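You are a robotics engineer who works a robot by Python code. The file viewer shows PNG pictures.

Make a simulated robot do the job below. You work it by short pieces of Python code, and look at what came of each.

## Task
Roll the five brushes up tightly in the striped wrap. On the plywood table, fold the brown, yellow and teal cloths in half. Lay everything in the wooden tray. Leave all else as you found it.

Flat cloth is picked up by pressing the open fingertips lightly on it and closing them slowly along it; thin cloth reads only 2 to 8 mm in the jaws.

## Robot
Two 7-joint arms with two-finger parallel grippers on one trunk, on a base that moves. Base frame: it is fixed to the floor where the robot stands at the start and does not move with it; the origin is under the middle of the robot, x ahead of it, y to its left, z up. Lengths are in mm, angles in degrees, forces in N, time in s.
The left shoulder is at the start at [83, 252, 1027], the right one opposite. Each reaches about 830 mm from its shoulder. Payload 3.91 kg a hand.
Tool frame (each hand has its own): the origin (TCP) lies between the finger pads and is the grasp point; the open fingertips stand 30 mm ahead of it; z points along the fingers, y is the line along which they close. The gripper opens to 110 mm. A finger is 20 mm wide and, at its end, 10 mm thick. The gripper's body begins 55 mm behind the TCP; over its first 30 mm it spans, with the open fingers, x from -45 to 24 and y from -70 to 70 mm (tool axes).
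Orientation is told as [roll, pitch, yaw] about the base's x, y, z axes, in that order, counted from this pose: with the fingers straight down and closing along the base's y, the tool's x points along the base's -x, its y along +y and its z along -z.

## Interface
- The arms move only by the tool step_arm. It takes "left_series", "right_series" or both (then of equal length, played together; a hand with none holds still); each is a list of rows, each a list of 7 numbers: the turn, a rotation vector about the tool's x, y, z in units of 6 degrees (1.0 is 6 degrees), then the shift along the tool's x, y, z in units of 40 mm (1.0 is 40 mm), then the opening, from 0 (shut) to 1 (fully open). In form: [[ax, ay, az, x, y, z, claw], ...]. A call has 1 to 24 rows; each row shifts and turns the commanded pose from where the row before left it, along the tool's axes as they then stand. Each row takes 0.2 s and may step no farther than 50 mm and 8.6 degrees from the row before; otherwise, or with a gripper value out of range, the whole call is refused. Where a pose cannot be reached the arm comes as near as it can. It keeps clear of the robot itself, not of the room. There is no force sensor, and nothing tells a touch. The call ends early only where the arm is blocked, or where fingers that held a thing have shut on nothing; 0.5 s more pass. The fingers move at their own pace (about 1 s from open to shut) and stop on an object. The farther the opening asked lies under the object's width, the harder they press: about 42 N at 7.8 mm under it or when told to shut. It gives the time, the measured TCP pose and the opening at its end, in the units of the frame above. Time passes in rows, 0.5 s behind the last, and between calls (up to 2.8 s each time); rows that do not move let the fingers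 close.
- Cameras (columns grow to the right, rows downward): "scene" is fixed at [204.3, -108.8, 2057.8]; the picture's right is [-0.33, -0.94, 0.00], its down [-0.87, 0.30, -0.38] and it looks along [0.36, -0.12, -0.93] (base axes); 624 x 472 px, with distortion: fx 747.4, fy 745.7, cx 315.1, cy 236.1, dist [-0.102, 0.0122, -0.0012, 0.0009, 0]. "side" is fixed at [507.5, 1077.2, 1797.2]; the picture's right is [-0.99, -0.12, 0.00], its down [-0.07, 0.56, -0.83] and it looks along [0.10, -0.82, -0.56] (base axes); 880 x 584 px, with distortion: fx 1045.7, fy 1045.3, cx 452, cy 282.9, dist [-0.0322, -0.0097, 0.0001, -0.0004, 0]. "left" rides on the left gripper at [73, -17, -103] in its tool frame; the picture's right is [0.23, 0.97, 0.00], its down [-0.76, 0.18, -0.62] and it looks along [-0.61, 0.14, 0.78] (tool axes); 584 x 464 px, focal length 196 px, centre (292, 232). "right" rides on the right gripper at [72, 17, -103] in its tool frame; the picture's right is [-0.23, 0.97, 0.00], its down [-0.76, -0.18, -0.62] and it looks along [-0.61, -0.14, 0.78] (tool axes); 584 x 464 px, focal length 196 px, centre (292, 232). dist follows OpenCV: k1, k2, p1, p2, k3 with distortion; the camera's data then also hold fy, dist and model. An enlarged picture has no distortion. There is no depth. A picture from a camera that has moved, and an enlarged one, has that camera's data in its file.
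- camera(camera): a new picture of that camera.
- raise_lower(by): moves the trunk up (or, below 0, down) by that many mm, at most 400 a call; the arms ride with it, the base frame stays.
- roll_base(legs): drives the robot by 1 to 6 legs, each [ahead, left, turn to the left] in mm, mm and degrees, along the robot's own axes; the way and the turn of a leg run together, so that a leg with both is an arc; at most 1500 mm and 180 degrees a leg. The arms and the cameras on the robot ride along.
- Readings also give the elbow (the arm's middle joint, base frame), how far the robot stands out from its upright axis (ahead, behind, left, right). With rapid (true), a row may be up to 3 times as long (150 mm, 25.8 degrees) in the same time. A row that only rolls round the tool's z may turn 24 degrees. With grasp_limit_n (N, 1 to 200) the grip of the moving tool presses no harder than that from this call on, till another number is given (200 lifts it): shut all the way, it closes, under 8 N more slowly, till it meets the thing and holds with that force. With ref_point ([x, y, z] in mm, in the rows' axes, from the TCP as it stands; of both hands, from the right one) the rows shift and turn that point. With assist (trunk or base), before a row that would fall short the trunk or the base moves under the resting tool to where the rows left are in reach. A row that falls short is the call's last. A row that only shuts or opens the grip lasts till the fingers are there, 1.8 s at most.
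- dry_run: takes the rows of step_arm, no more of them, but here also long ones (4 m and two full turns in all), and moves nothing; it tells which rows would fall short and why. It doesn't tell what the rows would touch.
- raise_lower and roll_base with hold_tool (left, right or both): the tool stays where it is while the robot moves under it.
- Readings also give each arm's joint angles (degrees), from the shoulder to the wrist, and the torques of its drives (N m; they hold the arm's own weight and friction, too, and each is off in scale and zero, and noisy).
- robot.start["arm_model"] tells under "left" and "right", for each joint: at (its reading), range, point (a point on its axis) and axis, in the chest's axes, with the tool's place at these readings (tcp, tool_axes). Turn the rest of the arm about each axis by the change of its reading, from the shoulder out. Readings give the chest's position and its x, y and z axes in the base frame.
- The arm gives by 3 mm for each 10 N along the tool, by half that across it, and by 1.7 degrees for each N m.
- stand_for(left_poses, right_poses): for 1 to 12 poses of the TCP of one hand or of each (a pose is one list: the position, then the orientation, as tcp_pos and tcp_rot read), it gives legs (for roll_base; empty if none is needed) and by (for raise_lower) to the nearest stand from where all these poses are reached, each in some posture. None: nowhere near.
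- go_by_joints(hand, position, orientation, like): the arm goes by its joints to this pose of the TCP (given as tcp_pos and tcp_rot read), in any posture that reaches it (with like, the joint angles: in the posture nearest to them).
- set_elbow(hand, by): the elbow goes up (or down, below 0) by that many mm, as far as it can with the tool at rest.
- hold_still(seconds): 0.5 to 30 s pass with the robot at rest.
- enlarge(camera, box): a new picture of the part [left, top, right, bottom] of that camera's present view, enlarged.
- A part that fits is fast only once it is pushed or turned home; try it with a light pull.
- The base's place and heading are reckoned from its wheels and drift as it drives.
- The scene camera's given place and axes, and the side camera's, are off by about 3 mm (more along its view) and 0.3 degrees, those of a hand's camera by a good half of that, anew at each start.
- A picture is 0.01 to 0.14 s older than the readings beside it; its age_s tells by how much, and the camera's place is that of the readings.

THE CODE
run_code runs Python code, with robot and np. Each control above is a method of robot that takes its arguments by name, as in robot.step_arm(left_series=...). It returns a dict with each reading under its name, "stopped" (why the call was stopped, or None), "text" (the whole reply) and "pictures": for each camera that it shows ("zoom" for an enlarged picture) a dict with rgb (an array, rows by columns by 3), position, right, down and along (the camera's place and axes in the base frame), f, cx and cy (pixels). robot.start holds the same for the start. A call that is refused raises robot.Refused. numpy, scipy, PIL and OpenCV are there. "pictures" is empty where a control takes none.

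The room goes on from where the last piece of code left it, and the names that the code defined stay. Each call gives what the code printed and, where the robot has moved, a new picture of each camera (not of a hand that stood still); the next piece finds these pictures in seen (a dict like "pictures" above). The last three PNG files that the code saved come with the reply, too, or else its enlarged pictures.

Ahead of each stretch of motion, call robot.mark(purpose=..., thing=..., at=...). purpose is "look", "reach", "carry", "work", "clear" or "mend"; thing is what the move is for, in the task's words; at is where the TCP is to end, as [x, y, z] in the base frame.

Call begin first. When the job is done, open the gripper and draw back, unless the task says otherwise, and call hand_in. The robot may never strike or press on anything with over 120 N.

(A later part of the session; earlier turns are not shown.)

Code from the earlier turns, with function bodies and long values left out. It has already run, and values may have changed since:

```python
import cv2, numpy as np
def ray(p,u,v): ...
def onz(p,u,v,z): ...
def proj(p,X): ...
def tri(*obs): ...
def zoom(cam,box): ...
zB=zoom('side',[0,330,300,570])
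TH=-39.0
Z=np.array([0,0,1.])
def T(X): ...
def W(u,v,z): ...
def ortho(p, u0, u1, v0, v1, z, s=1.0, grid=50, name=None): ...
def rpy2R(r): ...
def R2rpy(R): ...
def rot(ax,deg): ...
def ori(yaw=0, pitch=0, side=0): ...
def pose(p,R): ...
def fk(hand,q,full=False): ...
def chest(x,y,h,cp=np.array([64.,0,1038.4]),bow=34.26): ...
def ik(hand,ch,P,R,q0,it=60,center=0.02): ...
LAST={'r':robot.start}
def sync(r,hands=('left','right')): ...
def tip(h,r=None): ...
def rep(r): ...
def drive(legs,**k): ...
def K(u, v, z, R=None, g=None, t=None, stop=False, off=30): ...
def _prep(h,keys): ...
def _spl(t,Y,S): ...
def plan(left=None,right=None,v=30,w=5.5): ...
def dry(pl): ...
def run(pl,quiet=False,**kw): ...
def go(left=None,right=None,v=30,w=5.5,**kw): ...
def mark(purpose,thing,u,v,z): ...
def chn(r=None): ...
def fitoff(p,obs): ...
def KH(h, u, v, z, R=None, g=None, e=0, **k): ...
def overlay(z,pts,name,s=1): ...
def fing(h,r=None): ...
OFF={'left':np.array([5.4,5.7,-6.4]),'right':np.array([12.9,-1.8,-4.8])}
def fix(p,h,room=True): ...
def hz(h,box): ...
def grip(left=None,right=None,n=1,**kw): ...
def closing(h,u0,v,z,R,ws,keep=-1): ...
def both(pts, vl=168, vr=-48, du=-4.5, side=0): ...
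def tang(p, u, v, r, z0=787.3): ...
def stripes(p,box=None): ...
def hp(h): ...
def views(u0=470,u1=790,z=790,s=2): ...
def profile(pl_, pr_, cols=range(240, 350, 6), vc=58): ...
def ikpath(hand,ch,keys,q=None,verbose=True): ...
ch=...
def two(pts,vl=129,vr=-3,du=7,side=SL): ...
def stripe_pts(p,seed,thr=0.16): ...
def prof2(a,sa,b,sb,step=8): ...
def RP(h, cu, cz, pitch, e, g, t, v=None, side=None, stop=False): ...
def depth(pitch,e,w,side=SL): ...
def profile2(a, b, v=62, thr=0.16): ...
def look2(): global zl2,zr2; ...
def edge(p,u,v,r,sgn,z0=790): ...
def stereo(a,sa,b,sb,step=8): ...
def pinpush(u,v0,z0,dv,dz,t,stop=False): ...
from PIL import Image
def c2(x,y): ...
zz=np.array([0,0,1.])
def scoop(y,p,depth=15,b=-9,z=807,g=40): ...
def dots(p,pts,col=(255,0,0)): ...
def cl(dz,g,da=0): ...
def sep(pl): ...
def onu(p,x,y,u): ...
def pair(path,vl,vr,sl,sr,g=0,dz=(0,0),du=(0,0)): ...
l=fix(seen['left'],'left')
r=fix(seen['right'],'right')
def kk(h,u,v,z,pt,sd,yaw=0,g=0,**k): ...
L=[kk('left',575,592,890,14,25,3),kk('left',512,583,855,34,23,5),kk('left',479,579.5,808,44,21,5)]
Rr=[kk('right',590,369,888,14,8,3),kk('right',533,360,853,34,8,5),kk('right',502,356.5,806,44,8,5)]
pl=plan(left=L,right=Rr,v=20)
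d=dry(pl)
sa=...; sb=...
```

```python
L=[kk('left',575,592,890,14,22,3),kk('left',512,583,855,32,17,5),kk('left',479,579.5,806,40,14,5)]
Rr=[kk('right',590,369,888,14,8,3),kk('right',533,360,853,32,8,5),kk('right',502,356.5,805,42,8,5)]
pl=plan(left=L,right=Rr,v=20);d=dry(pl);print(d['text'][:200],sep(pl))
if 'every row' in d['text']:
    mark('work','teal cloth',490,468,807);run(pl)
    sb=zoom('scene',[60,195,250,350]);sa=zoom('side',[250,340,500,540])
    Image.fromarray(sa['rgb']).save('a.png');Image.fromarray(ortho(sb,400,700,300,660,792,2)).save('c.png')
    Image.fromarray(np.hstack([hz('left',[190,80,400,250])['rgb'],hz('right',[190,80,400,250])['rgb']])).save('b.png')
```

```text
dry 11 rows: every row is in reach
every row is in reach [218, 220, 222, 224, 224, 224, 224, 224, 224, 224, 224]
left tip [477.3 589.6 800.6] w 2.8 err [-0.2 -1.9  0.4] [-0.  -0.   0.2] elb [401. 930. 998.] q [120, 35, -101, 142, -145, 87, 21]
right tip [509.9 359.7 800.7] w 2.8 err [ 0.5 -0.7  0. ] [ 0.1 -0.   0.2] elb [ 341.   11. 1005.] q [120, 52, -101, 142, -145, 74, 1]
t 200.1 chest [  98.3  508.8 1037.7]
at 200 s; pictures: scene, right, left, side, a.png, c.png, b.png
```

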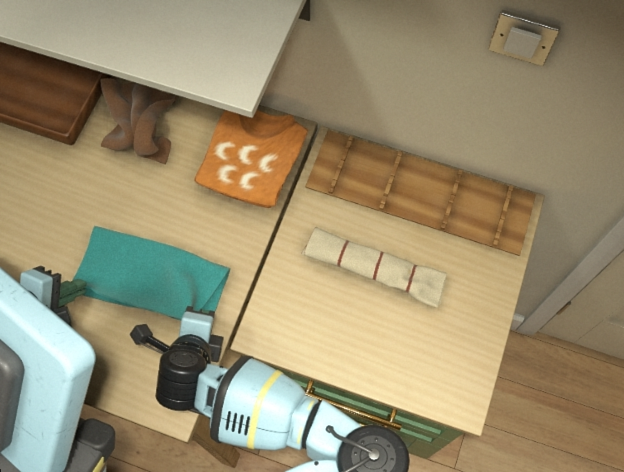

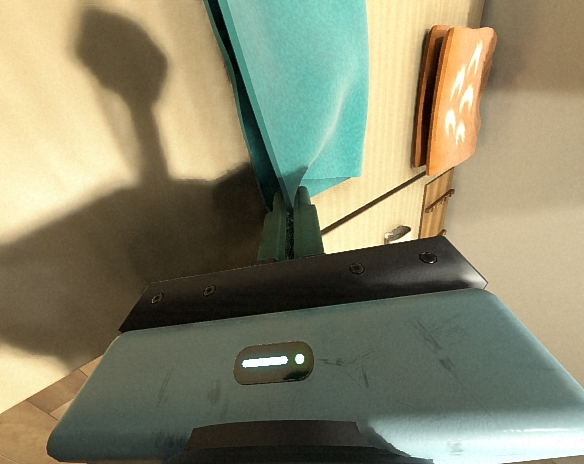

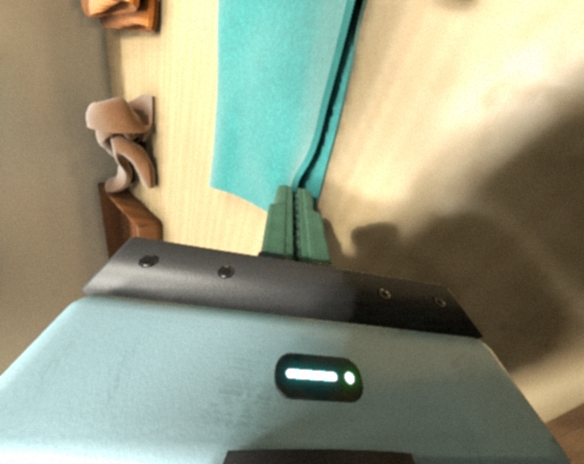

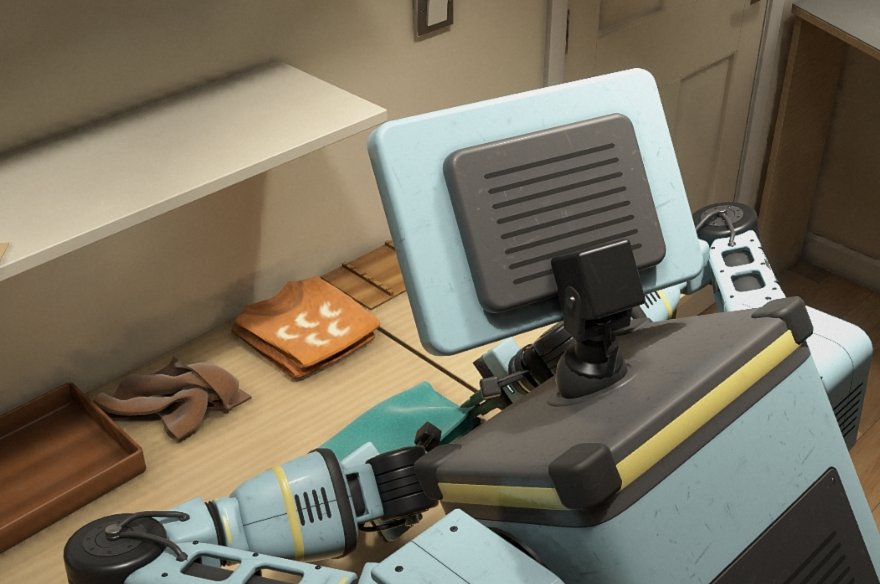

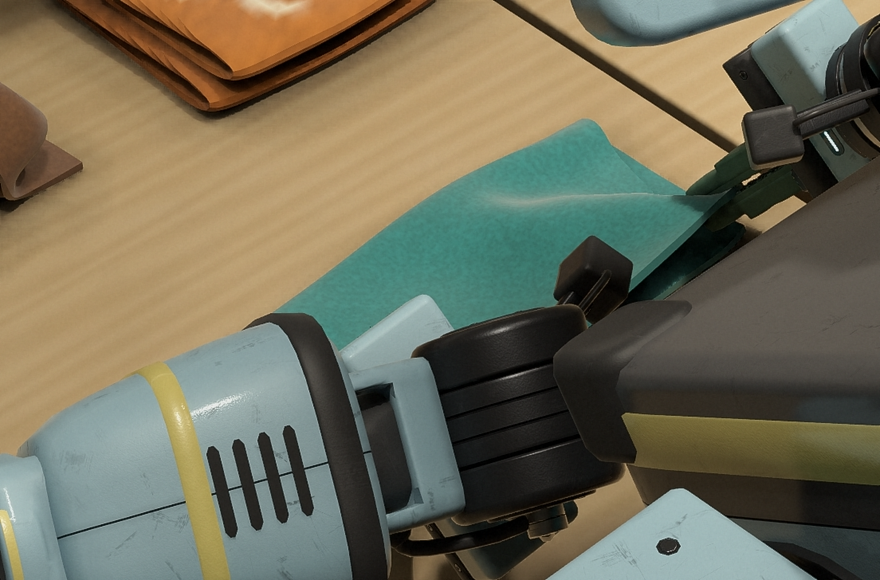

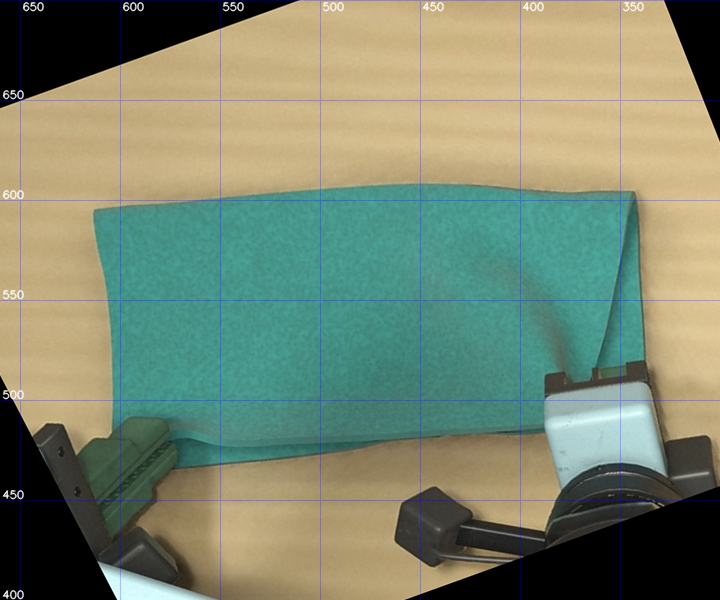

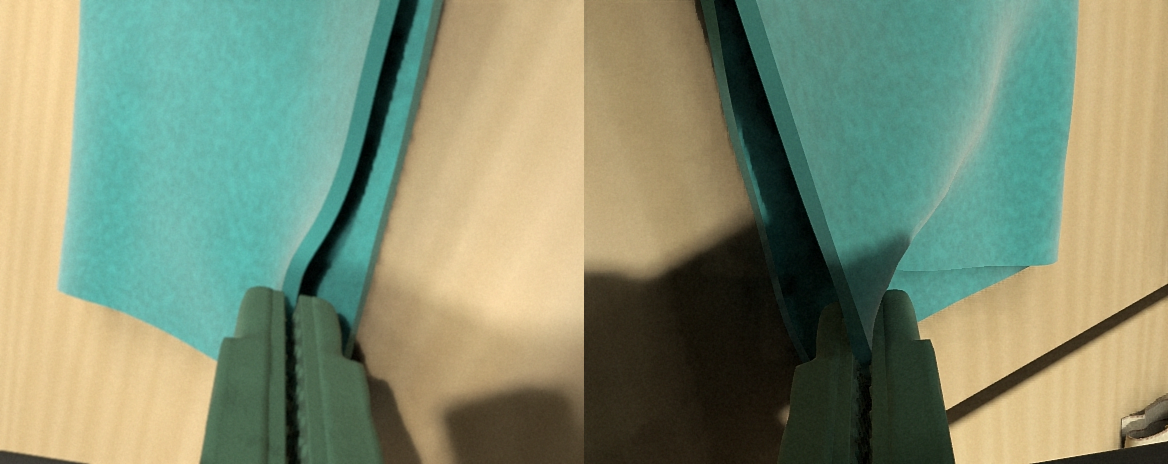

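```python
L=[kk('left',473,579,804,37,14,5,0,t=1),kk('left',473,579,805,37,14,5,15,t=2,stop=True),kk('left',457,584,821,32,14,5,18,t=2),kk('left',445,596,880,15,12,3,34)]
Rr=[kk('right',501,352,804,41,8,5,0,t=1),kk('right',501,352,805,41,8,5,15,t=2,stop=True),kk('right',483,346,822,35,8,5,18,t=2),kk('right',460,335,880,15,8,3,34)]
pl=plan(left=L,right=Rr,v=22);d=dry(pl);print(d['text'][:200],sep(pl))
if 'every row' in d['text']:
    mark('clear','teal cloth',450,465,880);run(pl)
    sb=zoom('scene',[60,195,250,350])
    Image.fromarray(ortho(sb,400,700,300,660,792,2)).save('c.png')
    b1=zoom('scene',[85,65,195,175]);b2=zoom('side',[80,335,270,460])
    Image.fromarray(b1['rgb']).save('a.png');Image.fromarray(b2['rgb']).save('b.png')
```

```text
dry 9 rows: every row is in reach
every row is in reach [229, 229, 229, 232, 239, 246, 254, 259, 261]
left tip [443.3 606.3 874. ] w 34.3 err [-0.1 -1.8 -0.1] [0.1 0.1 0. ] elb [ 383.  957. 1060.] q [131, 41, -85, 136, -96, 83, 7]
right tip [467.1 338.4 875.6] w 34.5 err [-0.3 -0.5 -0.1] [ 0.1  0.  -0.1] elb [ 333.    7. 1073.] q [136, 54, -91, 134, -92, 80, -12]
t 202.8 chest [  98.3  508.8 1038.6]
at 203 s; pictures: scene, right, left, side, c.png, a.png, b.png
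```

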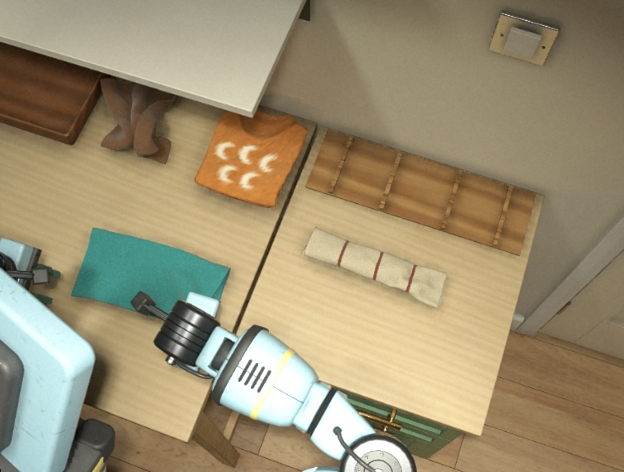

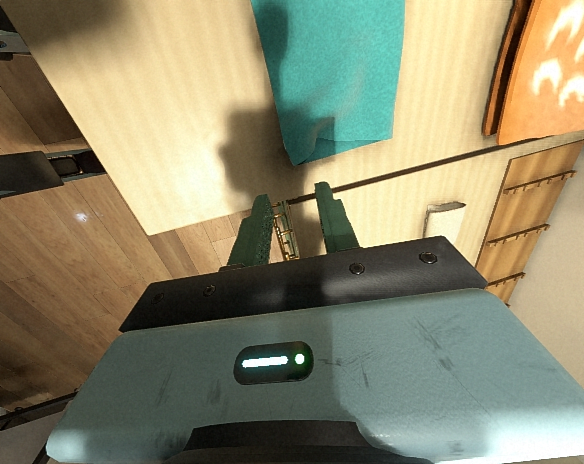

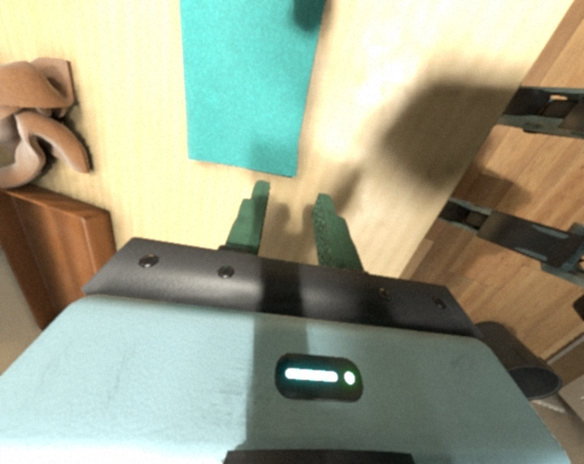

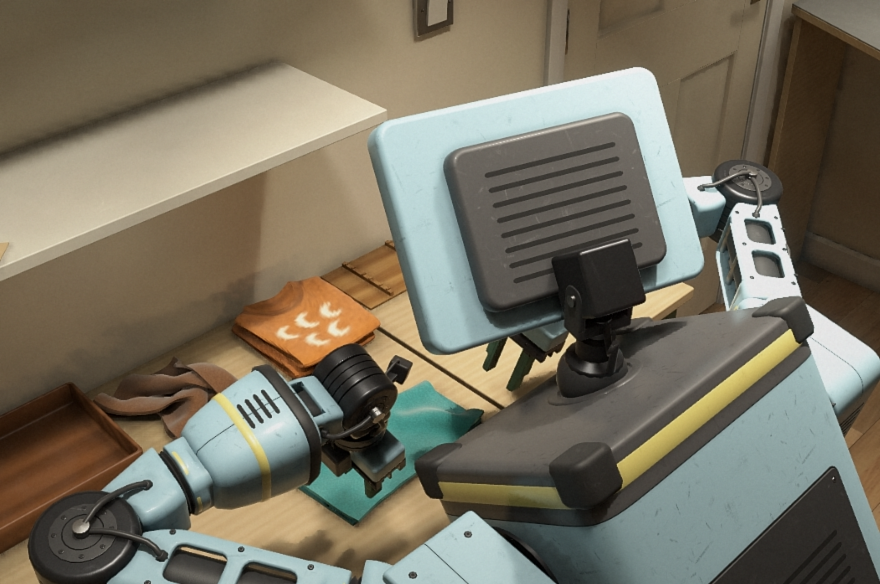

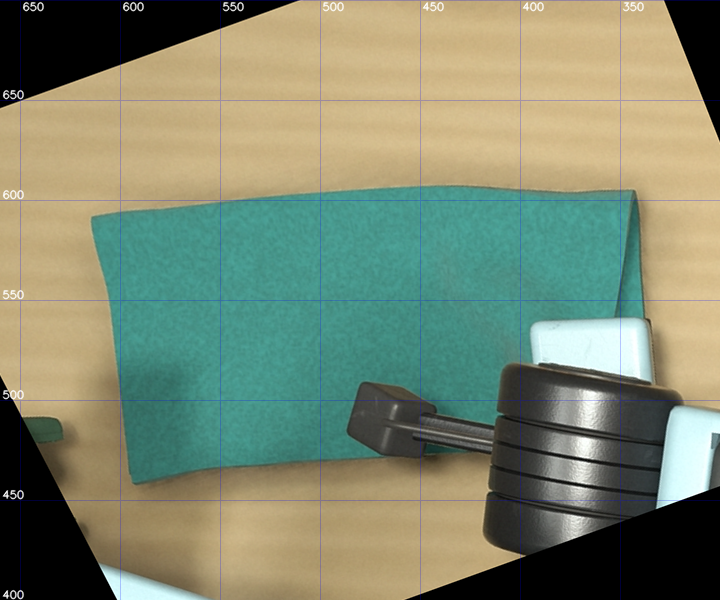

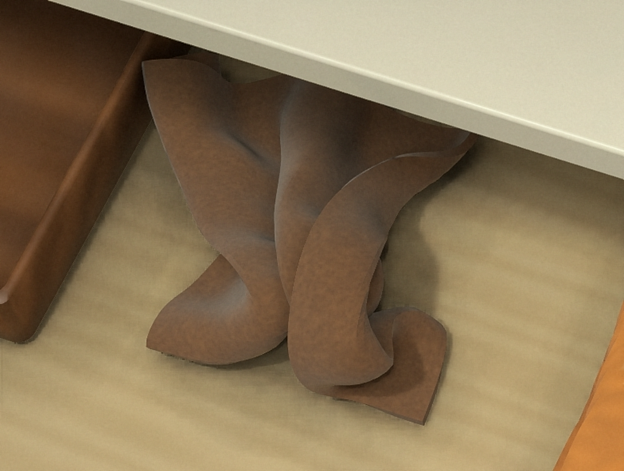

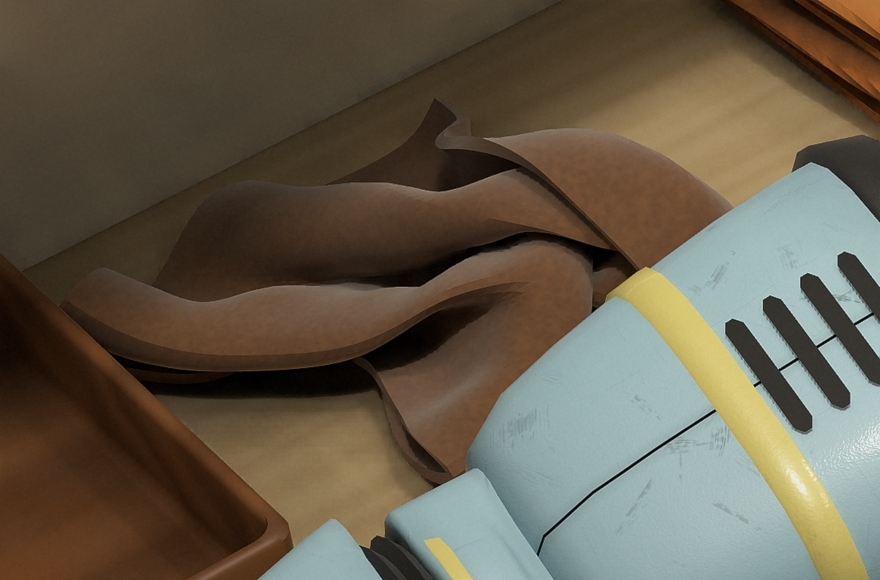

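```python
l=hp('left');r=hp('right')
lz=hz('left',[160,0,360,200]);rz=hz('right',[230,0,430,200])
Image.fromarray(np.hstack([ortho(lz,430,640,470,650,792,2.5),ortho(rz,430,640,300,480,792,2.5)])).save('a.png')
Image.fromarray(zB['rgb']).save('b.png')
b3=hz('left',[0,45,130,200]);Image.fromarray(b3['rgb']).save('c.png')
```

```text
at 203 s; pictures: a.png, b.png, c.png
```

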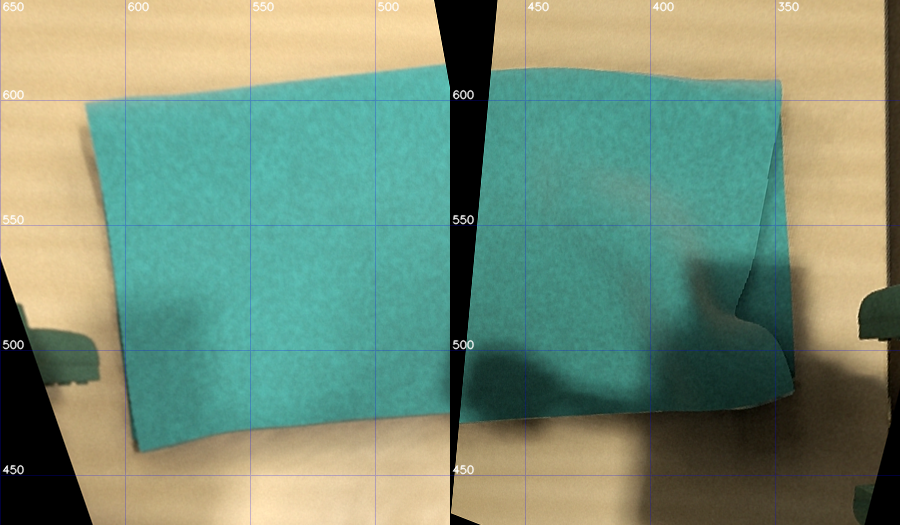

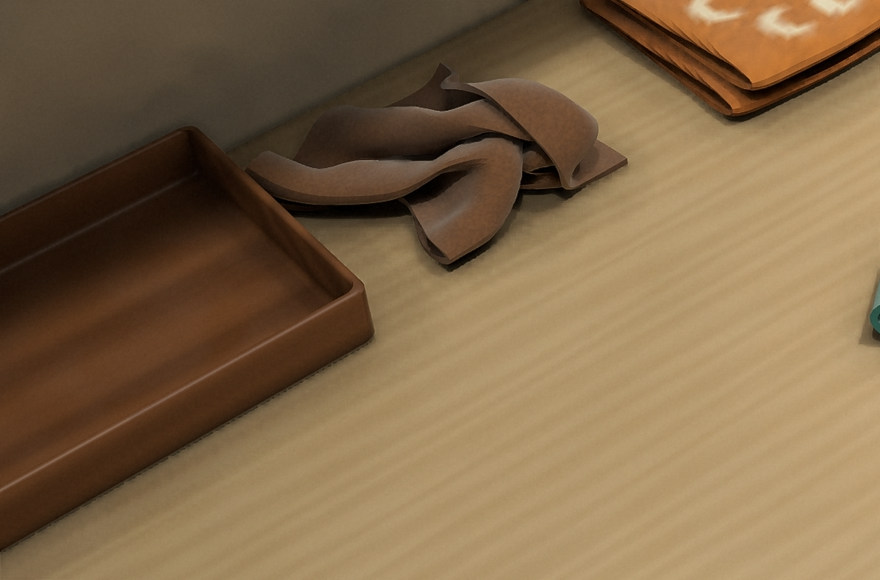

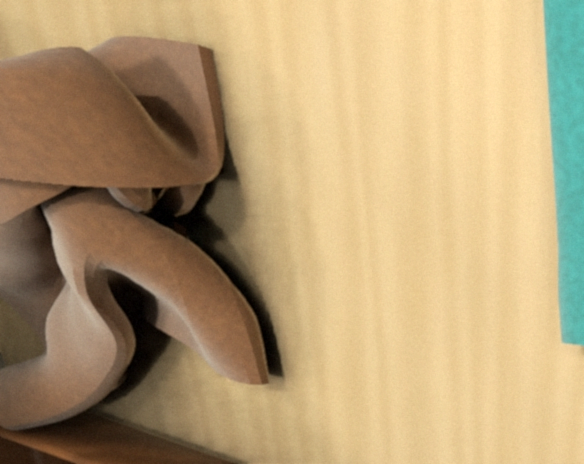

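```python
for n,o in dict(P1=[(b1,424,424),(zB,626,160),(b3,213,48)],P2=[(b1,147,347),(zB,449,263),(b3,268,382)],P3=[(b1,142,62),(zB,247,170)],P4=[(b1,477,136),(zB,443,64)],flap=[(b1,335,389),(zB,570,189)],trayc=[(b1,3,299),(zB,360,283)]).items():
    X,e=tri(*o);print(n,T(X).round(1),e);globals()['B_'+n]=T(X)
b4=zoom('scene',[100,115,180,175]);Image.fromarray(b4['rgb']).save('a.png')
Image.fromarray(zB['rgb'][120:290,380:640]).resize((1040,680),Image.BICUBIC).save('b.png')
Image.fromarray(ortho(b1,720,950,510,770,795,3)).save('c.png')
print(LAST['r']['text'][-900:])
```

```text
P1 [763.  545.9 786.5] [3.7, 3.5, 3.5]
P2 [750.7 677.6 796.7] [3.0, 2.1, 2.7]
P3 [876.3 731.5 823.7] [1.8, 1.8]
P4 [907.9 579.7 799.5] [4.5, 4.5]
flap [762.2 586.8 792.1] [1.2, 1.2]
trayc [740.8 734.4 825.3] [3.1, 3.1]
723.6, 201.6, 902.4]
left_tcp_rot: [-15.2, 11.5, 50.9]
left_grip_width: 34.3
left_joint angles: [130.7, 40.9, -84.9, 135.5, -96.2, 83.1, 6.9]
left_joint torques: [14.03, 1.77, 6.41, -2.22, -0.43, -0.22, 0.27]
left_elbow: [900.1, 502.9, 1060.0]
right_tcp_pos: [567.3, -29.9, 904.3]
right_tcp_rot: [15.1, 7.8, -124.0]
right_grip_width: 34.5
right_joint angles: [136.1, 53.7, -90.8, 133.9, -91.8, 80.3, -12.5]
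right_joint torques: [12.44, -1.64, 7.3, -1.09, -0.34, -0.23, 0.04]
right_elbow: [263.2, -204.1, 1073.1]
left joints allow a turn about the tool's z of: [180.0, -160.0]
right joints allow a turn about the tool's z of: [180.0, -160.0]
trunk travel left (down, up): [-288.0, 227.0]
robot x, y, heading: [346.0, 374.3, -38.7]
stands out: [470.0, 320.0, 510.0, 570.0]
chest position: [396.6, 333.6, 1038.6]
chest axes: [[0.6437, -0.5187, -0.5627], [0.6275, 0.7786, 0.0], [0.4381, -0.3531, 0.8267]]
at 203 s; pictures: a.png, b.png, c.png
```

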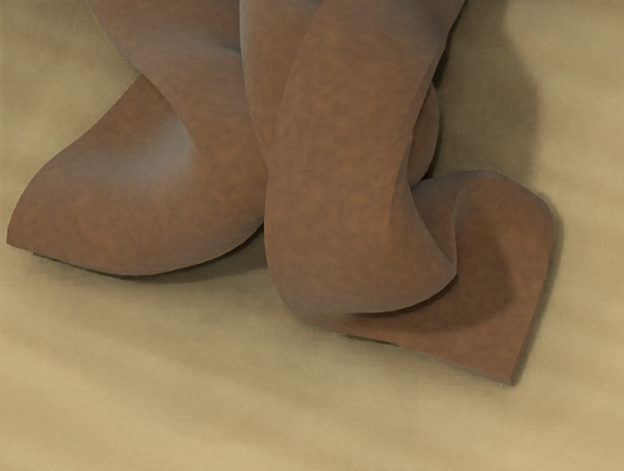

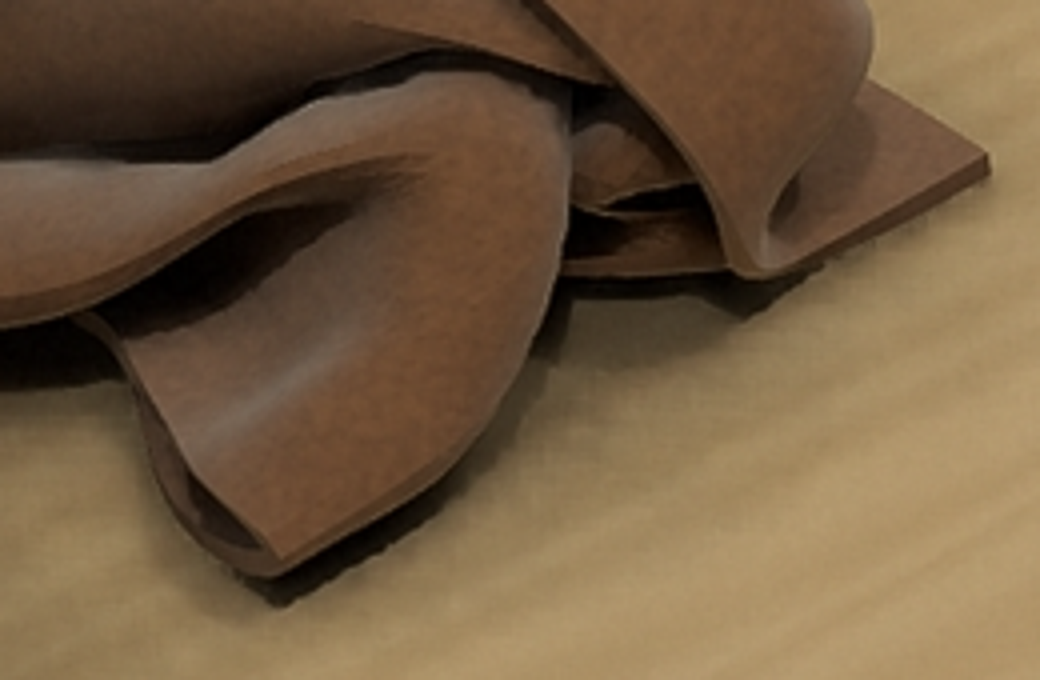

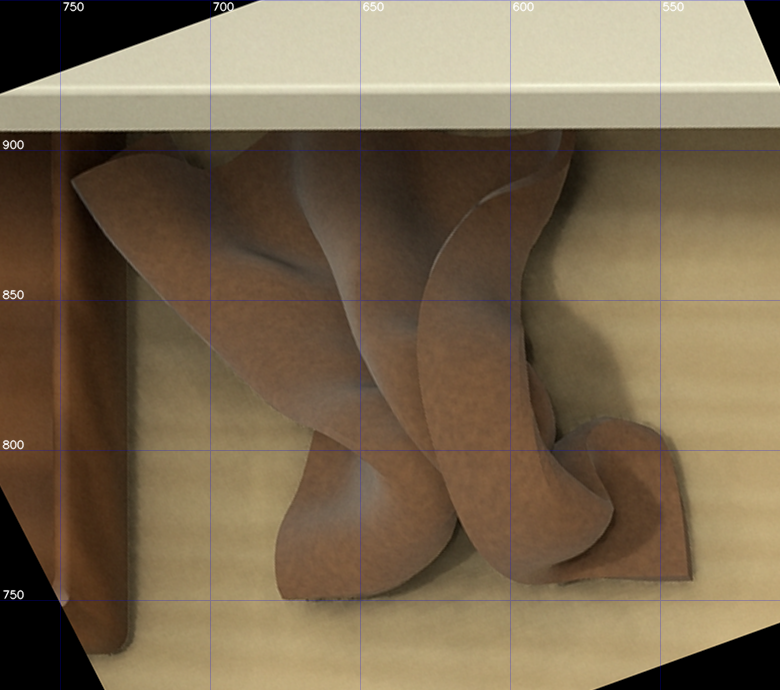

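```python
mark('reach','brown cloth',770,555,800)
r=robot.raise_lower(by=140);sync(r);rep(r)
print(r['chest axes'],r['stands out'])
ch=chest(r) if 'chest' in globals() else None
for h in ('left','right'):
    p,R_,pts,axs=fk(h,r[h+'_joint angles'],True);print(h,[T(ch[0]+ch[1]@x).round().tolist() for x in pts])
```

```text
left tip [ 443.8  606.5 1013.2] w 34.3 err [0. 0. 0.] [0. 0. 0.] elb [ 365.  941. 1123.] q [102, 37, -67, 130, -102, 97, 0]
right tip [ 468.1  337.9 1014.6] w 34.5 err [0. 0. 0.] [0. 0. 0.] elb [ 325.   26. 1125.] q [100, 48, -63, 128, -99, 97, -18]
t 205.0 chest [  69.7  508.7 1175.5]
[[0.713, -0.5746, -0.4018], [0.6275, 0.7786, 0.0], [0.3129, -0.2522, 0.9157]] [470.0, 280.0, 500.0, 560.0]
Traceback (most recent call last):
  File "code107", line 4, in <module>
    ch=chest(r) if 'chest' in globals() else None
       ~~~~~^^^
TypeError: chest() missing 2 required positional arguments: 'y' and 'h'
at 205 s; pictures: scene, right, left, side
```

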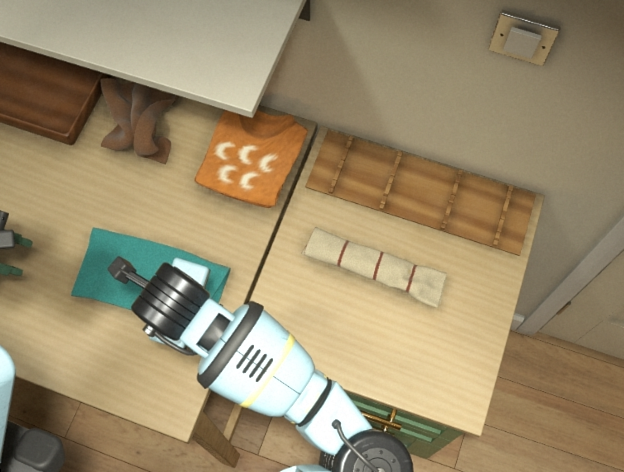

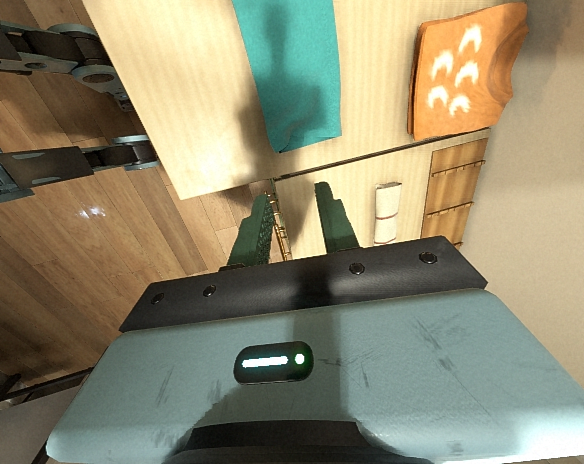

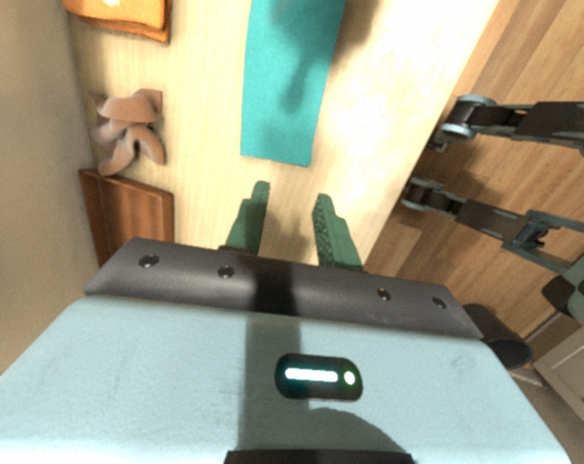

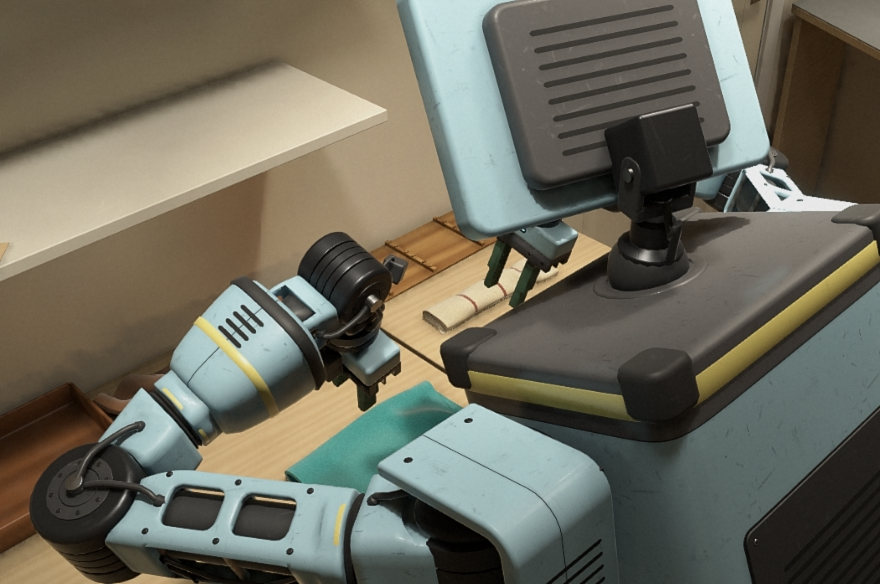

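```python
def base():
    x,y,h=LAST['r']['robot x, y, heading'];b=T([x,y,0]);return b[0],b[1],h
def drive_to(u,v,**k):
    bu,bv,h=base();a=np.radians(h-TH);du,dv=u-bu,v-bv
    return drive([[du*np.cos(a)+dv*np.sin(a),-du*np.sin(a)+dv*np.cos(a),0]],**k)
r=drive_to(125,700);print(r['stopped'])
RP=ori(-65,0,0)
pl=plan(right=[KH('right',665,535,905,ori(-76,8,-4),32),KH('right',760,545,868,RP,30)],left=[KH('left',570,830,990,ori(90,15,25),40),KH('left',600,850,960,ori(90,15,35),45)])
d=dry(pl);print(d['text'][:300])
```

```text
left tip [ 538.7  799.5 1014.5] w 34.3 err [0. 0. 0.] [0. 0. 0.] elb [ 461. 1135. 1124.] q [102, 37, -67, 130, -102, 97, 0]
right tip [ 562.3  530.9 1015.6] w 34.5 err [0. 0. 0.] [0. 0. 0.] elb [ 420.  220. 1125.] q [100, 48, -63, 128, -99, 97, -18]
t 207.4 chest [ 164.5  702.8 1175.4]
base [125.6 705.3   0. ] -38.9 [470.0, 280.0, 500.0, 560.0]
None
dry 8 rows: every row is in reach
every row is in reach
at 207 s; pictures: scene, right, left, side
```

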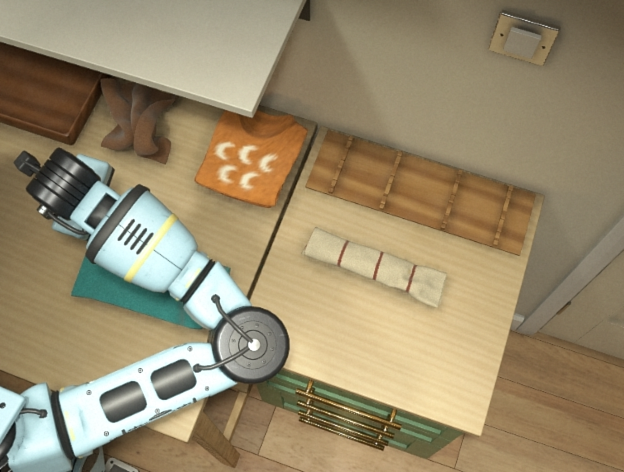

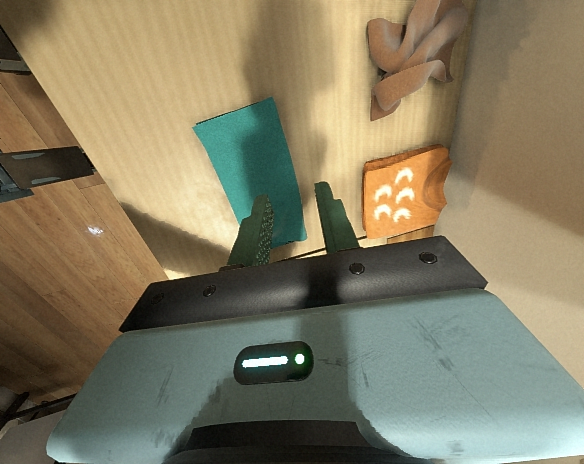

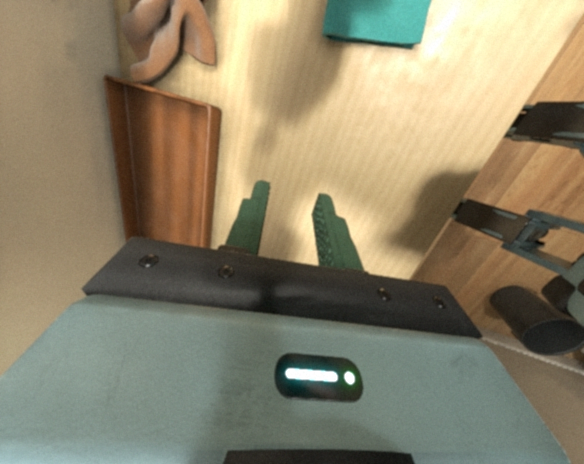

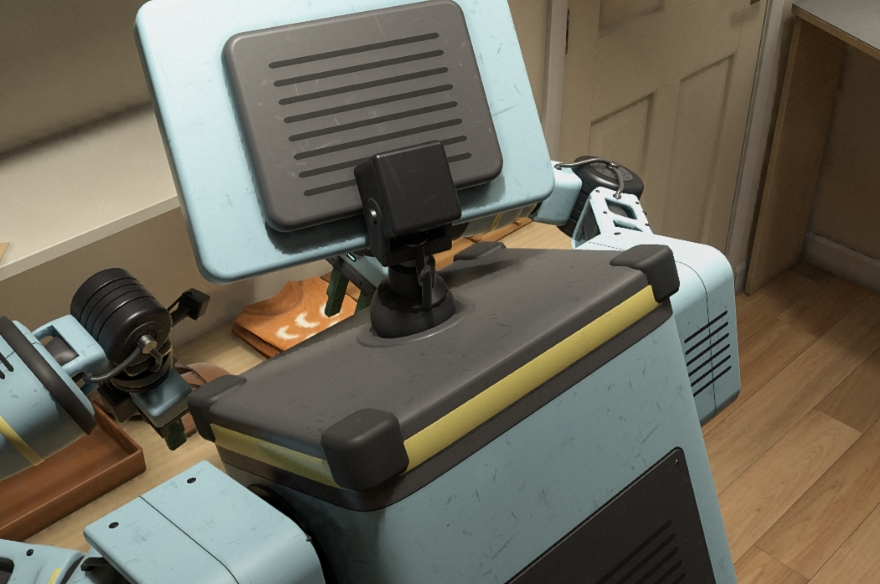

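```python
ra=zoom('right',[340,0,500,130]);la=zoom('left',[100,0,240,112])
Image.fromarray(ra['rgb']).save('a.png');Image.fromarray(la['rgb']).save('b.png')
def armpts(h,r=None):
    r=r or LAST['r'];cp=np.array(r['chest position']);cR=np.array(r['chest axes']).T
    p,R_,pts,axs=fk(h,r[h+'_joint angles'],True);return [T(cp+cR@x).round().tolist() for x in pts]
print(armpts('right'))
```

```text
[[183.0, 521.0, 1167.0], [183.0, 451.0, 1167.0], [247.0, 376.0, 1152.0], [420.0, 219.0, 1125.0], [468.0, 303.0, 1158.0], [508.0, 497.0, 1226.0], [522.0, 506.0, 1173.0]]
at 207 s; pictures: a.png, b.png
```

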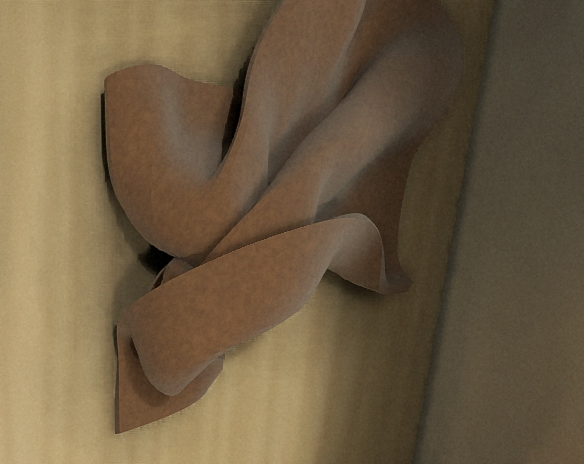

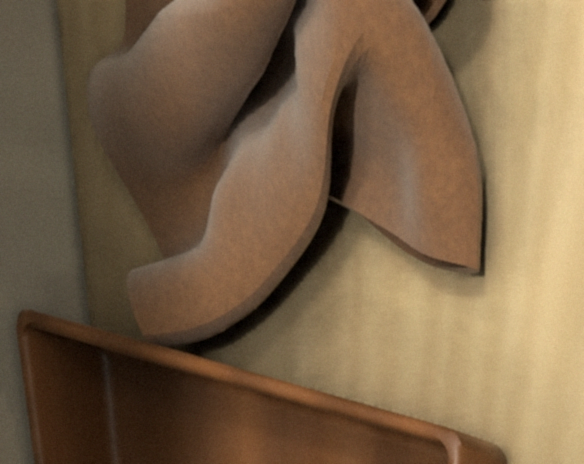

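```python
for h,p,obs in (('right',ra,[(B_P1,115,433),(B_P2,105,78),(B_P4,410,284)]),('left',la,[(B_P2,480,273),(B_P3,140,337),(B_trayc,457,437)])):
    q=fix(p,h,room=False);print(h,fitoff(q,[(W(*X),x,y) for X,x,y in obs]))
    q=fix(p,h);print([(T(onz(q,x,y,X[2]))-X).round(1) for X,x,y in obs])
pl=plan(right=[KH('right',660,530,900,ori(-78,8,-4),32),KH('right',762,538,835,ori(-70,0,-3),30)])
d=dry(pl);print(d['text'][:300])
if 'every row' in d['text']:
    run(pl);rb=hz('right',[200,40,420,240]);Image.fromarray(rb['rgb']).save('a.png')
```

```text
right (array([ 5. , 11.4,  2.6]), [1.0, 2.9, 3.7])
[array([0.7, 6.8, 0. ]), array([0.5, 6.7, 0. ]), array([ 8. , 10.9,  0. ])]
left (array([-10.8,  20.9,   7.3]), [1.7, 1.3, 2.0])
[array([0.9, 6.5, 0. ]), array([ 4.5, 10.1,  0. ]), array([-3. ,  7.7,  0. ])]
dry 9 rows: every row is in reach
every row is in reach
left tip [ 539.1  800.9 1014.3] w 34.3 err [ 0.4  1.3 -0.2] [0. 0. 0.] elb [ 462. 1136. 1124.] q [102, 37, -67, 130, -102, 97, 0]
right tip [769.7 542.5 830.7] w 31.5 err [0.3 0.6 0. ] [ 0.   0.1 -0. ] elb [ 499.  387. 1077.] q [96, 16, -76, 51, -106, 85, -77]
t 209.7 chest [ 165.   704.3 1175.4]
at 210 s; pictures: scene, right, side, a.png
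```

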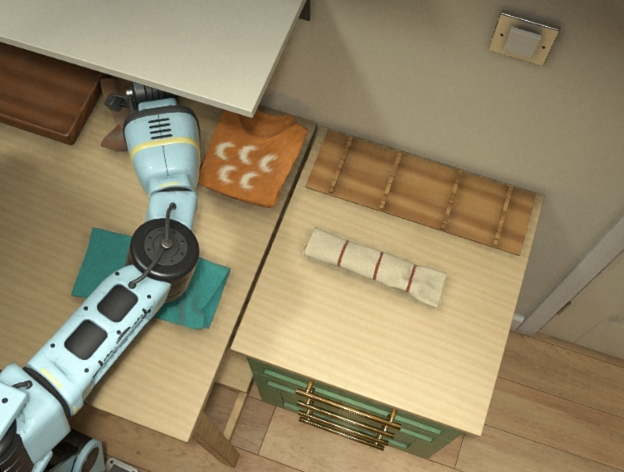

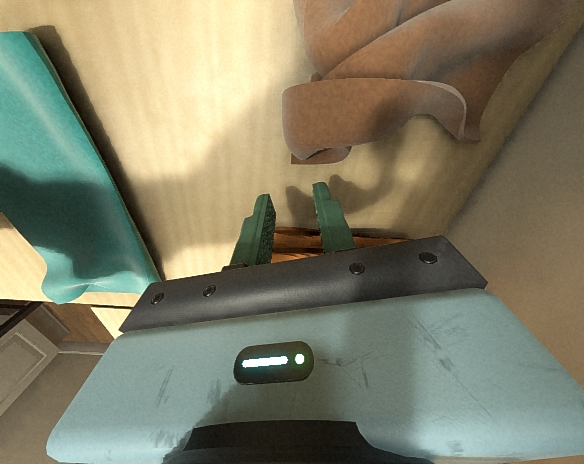

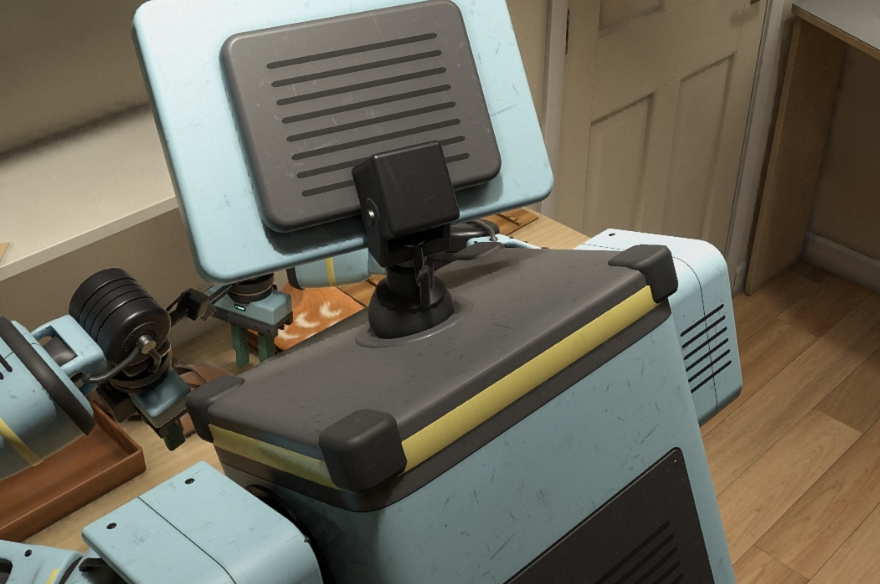

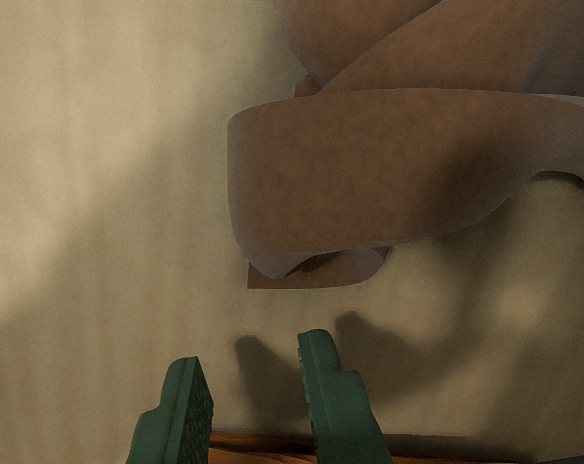

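```python
OFF['right']=np.array([8,10.8,-4.3]);OFF['left']=np.array([-1,19.5,-5.8])
rb=hz('right',[200,40,420,240]);raf=fix(ra,'right')
for n,o in dict(P1=[(rb,247,289),(raf,115,433)],P1s=[(rb,247,289),(b1,424,424)],over=[(rb,278,278),(raf,170,395)],over2=[(rb,278,278),(b1,393,365)],P4=[(fix(seen['right'],'right'),480,140) if False else (hp('right'),480,140),(raf,410,284)]).items():
    X,e=tri(*o);print(n,T(X).round(1),e)
print(T(onz(rb,247,289,790)),T(onz(rb,345,286,790)))
Image.fromarray(ortho(rb,730,850,510,640,790,5,grid=10)).save('a.png')
rc=hz('right',[380,40,520,170]);Image.fromarray(rc['rgb']).save('b.png')
```

```text
P1 [758.4 546.  794.3] [0.2, 0.2]
P1s [759.7 542.9 786.4] [1.1, 1.1]
over [766.8 559.2 825. ] [0.2, 0.2]
over2 [768.9 556.5 817. ] [1.6, 1.6]
P4 [896.3 584.6 815.4] [2.1, 2.1]
[758.6 544.5 790. ] [796.7 550.2 790. ]
at 210 s; pictures: a.png, b.png
```

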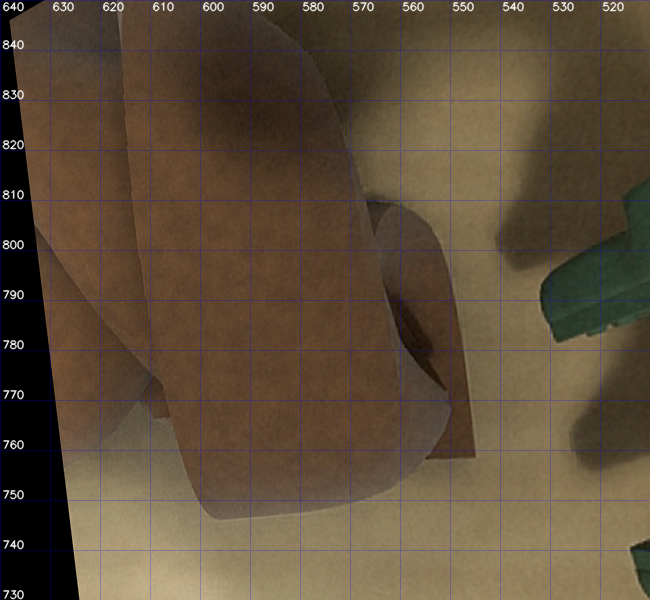

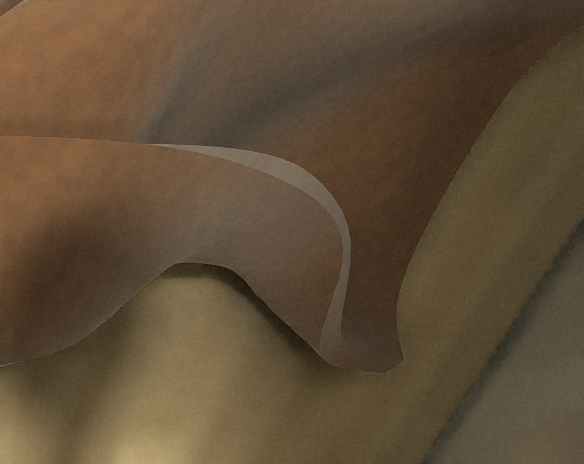

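```python
RP=rot(Z,10)@ori(-90,4,-2)
aP=np.array([np.cos(np.radians(10)),np.sin(np.radians(10)),0]);bP=np.array([-aP[1],aP[0],0])
cP=np.array([758.6,544.5,0])+13*aP+6.5*bP
go(right=[KH('right',*(cP-5*bP+808*zz),RP,32,t=2),KH('right',*(cP+789*zz),RP,32,t=2)])
rb=hz('right',[230,120,370,230]);Image.fromarray(rb['rgb']).save('a.png')
```

```text
left tip [ 538.8  801.  1014.5] w 34.3 err [0.  1.4 0. ] [0. 0. 0.] elb [ 462. 1136. 1124.] q [102, 37, -67, 130, -102, 97, 0]
right tip [778.9 564.8 786.2] w 31.5 err [0.6 0.9 1.5] [-0.1 -0.  -0.1] elb [ 496.  414. 1058.] q [93, 12, -77, 46, -110, 78, -67]
t 210.8 chest [ 164.5  704.3 1175.5]
at 211 s; pictures: scene, right, side, a.png
```

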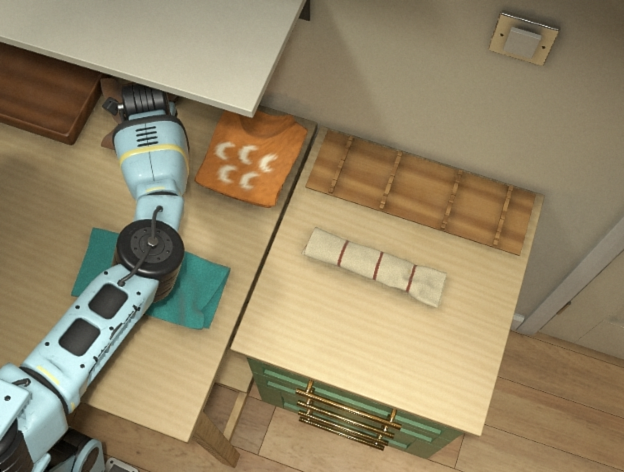

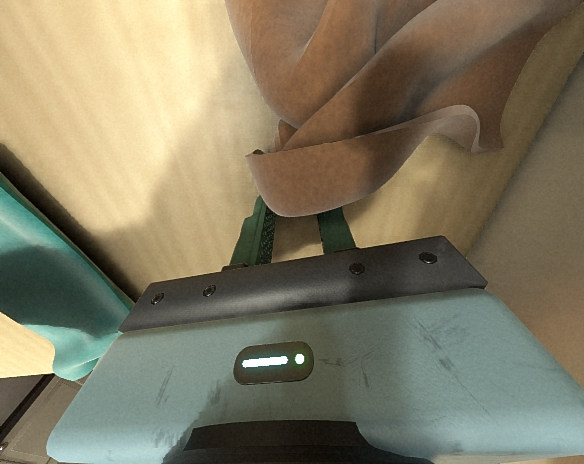

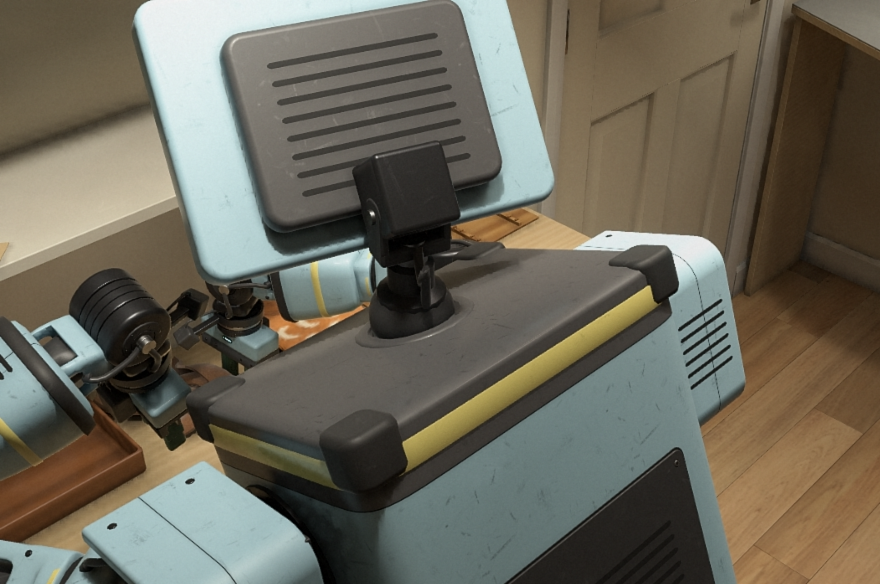

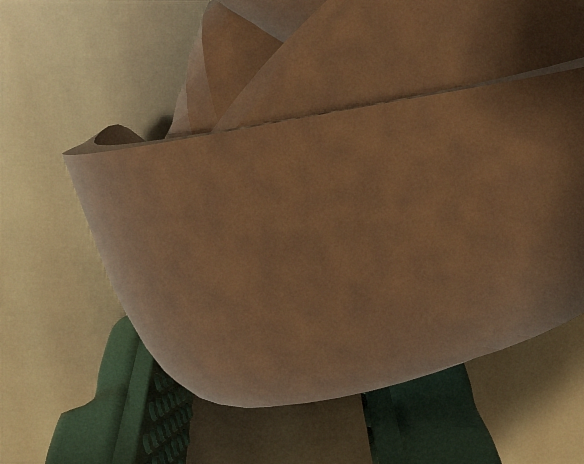

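```python
for z in (815,822,830):
    print(z,[np.round([(X:=T(onz(rb,x,y,z))-cP)@aP,X@bP],1).tolist() for x,y in ((165,373),(200,398),(245,407),(300,403),(360,392),(460,363))])
X,e=tri((rb,235,407),(raf,170,395));print(T(X),e)
```

```text
815 [[-13.9, 10.9], [-9.9, 5.2], [-3.4, 1.7], [5.2, 0.1], [14.9, -0.4], [31.0, 0.6]]
822 [[-12.5, 14.5], [-8.8, 9.2], [-2.8, 5.9], [5.3, 4.4], [14.4, 3.9], [29.5, 4.8]]
830 [[-11.0, 18.7], [-7.6, 13.8], [-2.0, 10.7], [5.5, 9.3], [13.9, 8.9], [27.8, 9.7]]
[765.7 559.7 825.5] [1.1, 1.1]
at 211 s; pictures: none, as the robot has not moved
```

```python
ks=[]
for w,sd,dz,db in ((28,-2,0,0),(24,-2,0,-.5),(20,-3,0,-1),(16,-6,.6,-1.5),(12,-10,1.4,-2),(7,-12,2,-2),(0,-12,2.2,-2),(0,-12,2.2,-2)):
    ks.append(KH('right',*(cP+(32-max(w,7))/2*aP*0.8+db*bP+(788.5+dz)*zz),rot(Z,10)@ori(-90,4,sd),w,t=1))
go(right=ks,grasp_limit_n=30)
rb=hz('right',[230,120,370,250]);Image.fromarray(rb['rgb']).save('a.png')
```

```text
left tip [ 539.   801.  1014.3] w 34.3 err [ 0.2  1.5 -0.2] [0. 0. 0.] elb [ 462. 1136. 1124.] q [102, 37, -67, 130, -102, 97, 0]
right tip [788.7 564.8 786.5] w 2.8 err [0.1 1.1 0.1] [ 0.  -0.1 -0.3] elb [ 496.  414. 1055.] q [92, 11, -71, 38, -103, 75, -77]
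t 213.3 chest [ 164.9  704.3 1175.4]
at 213 s; pictures: scene, right, side, a.png
```

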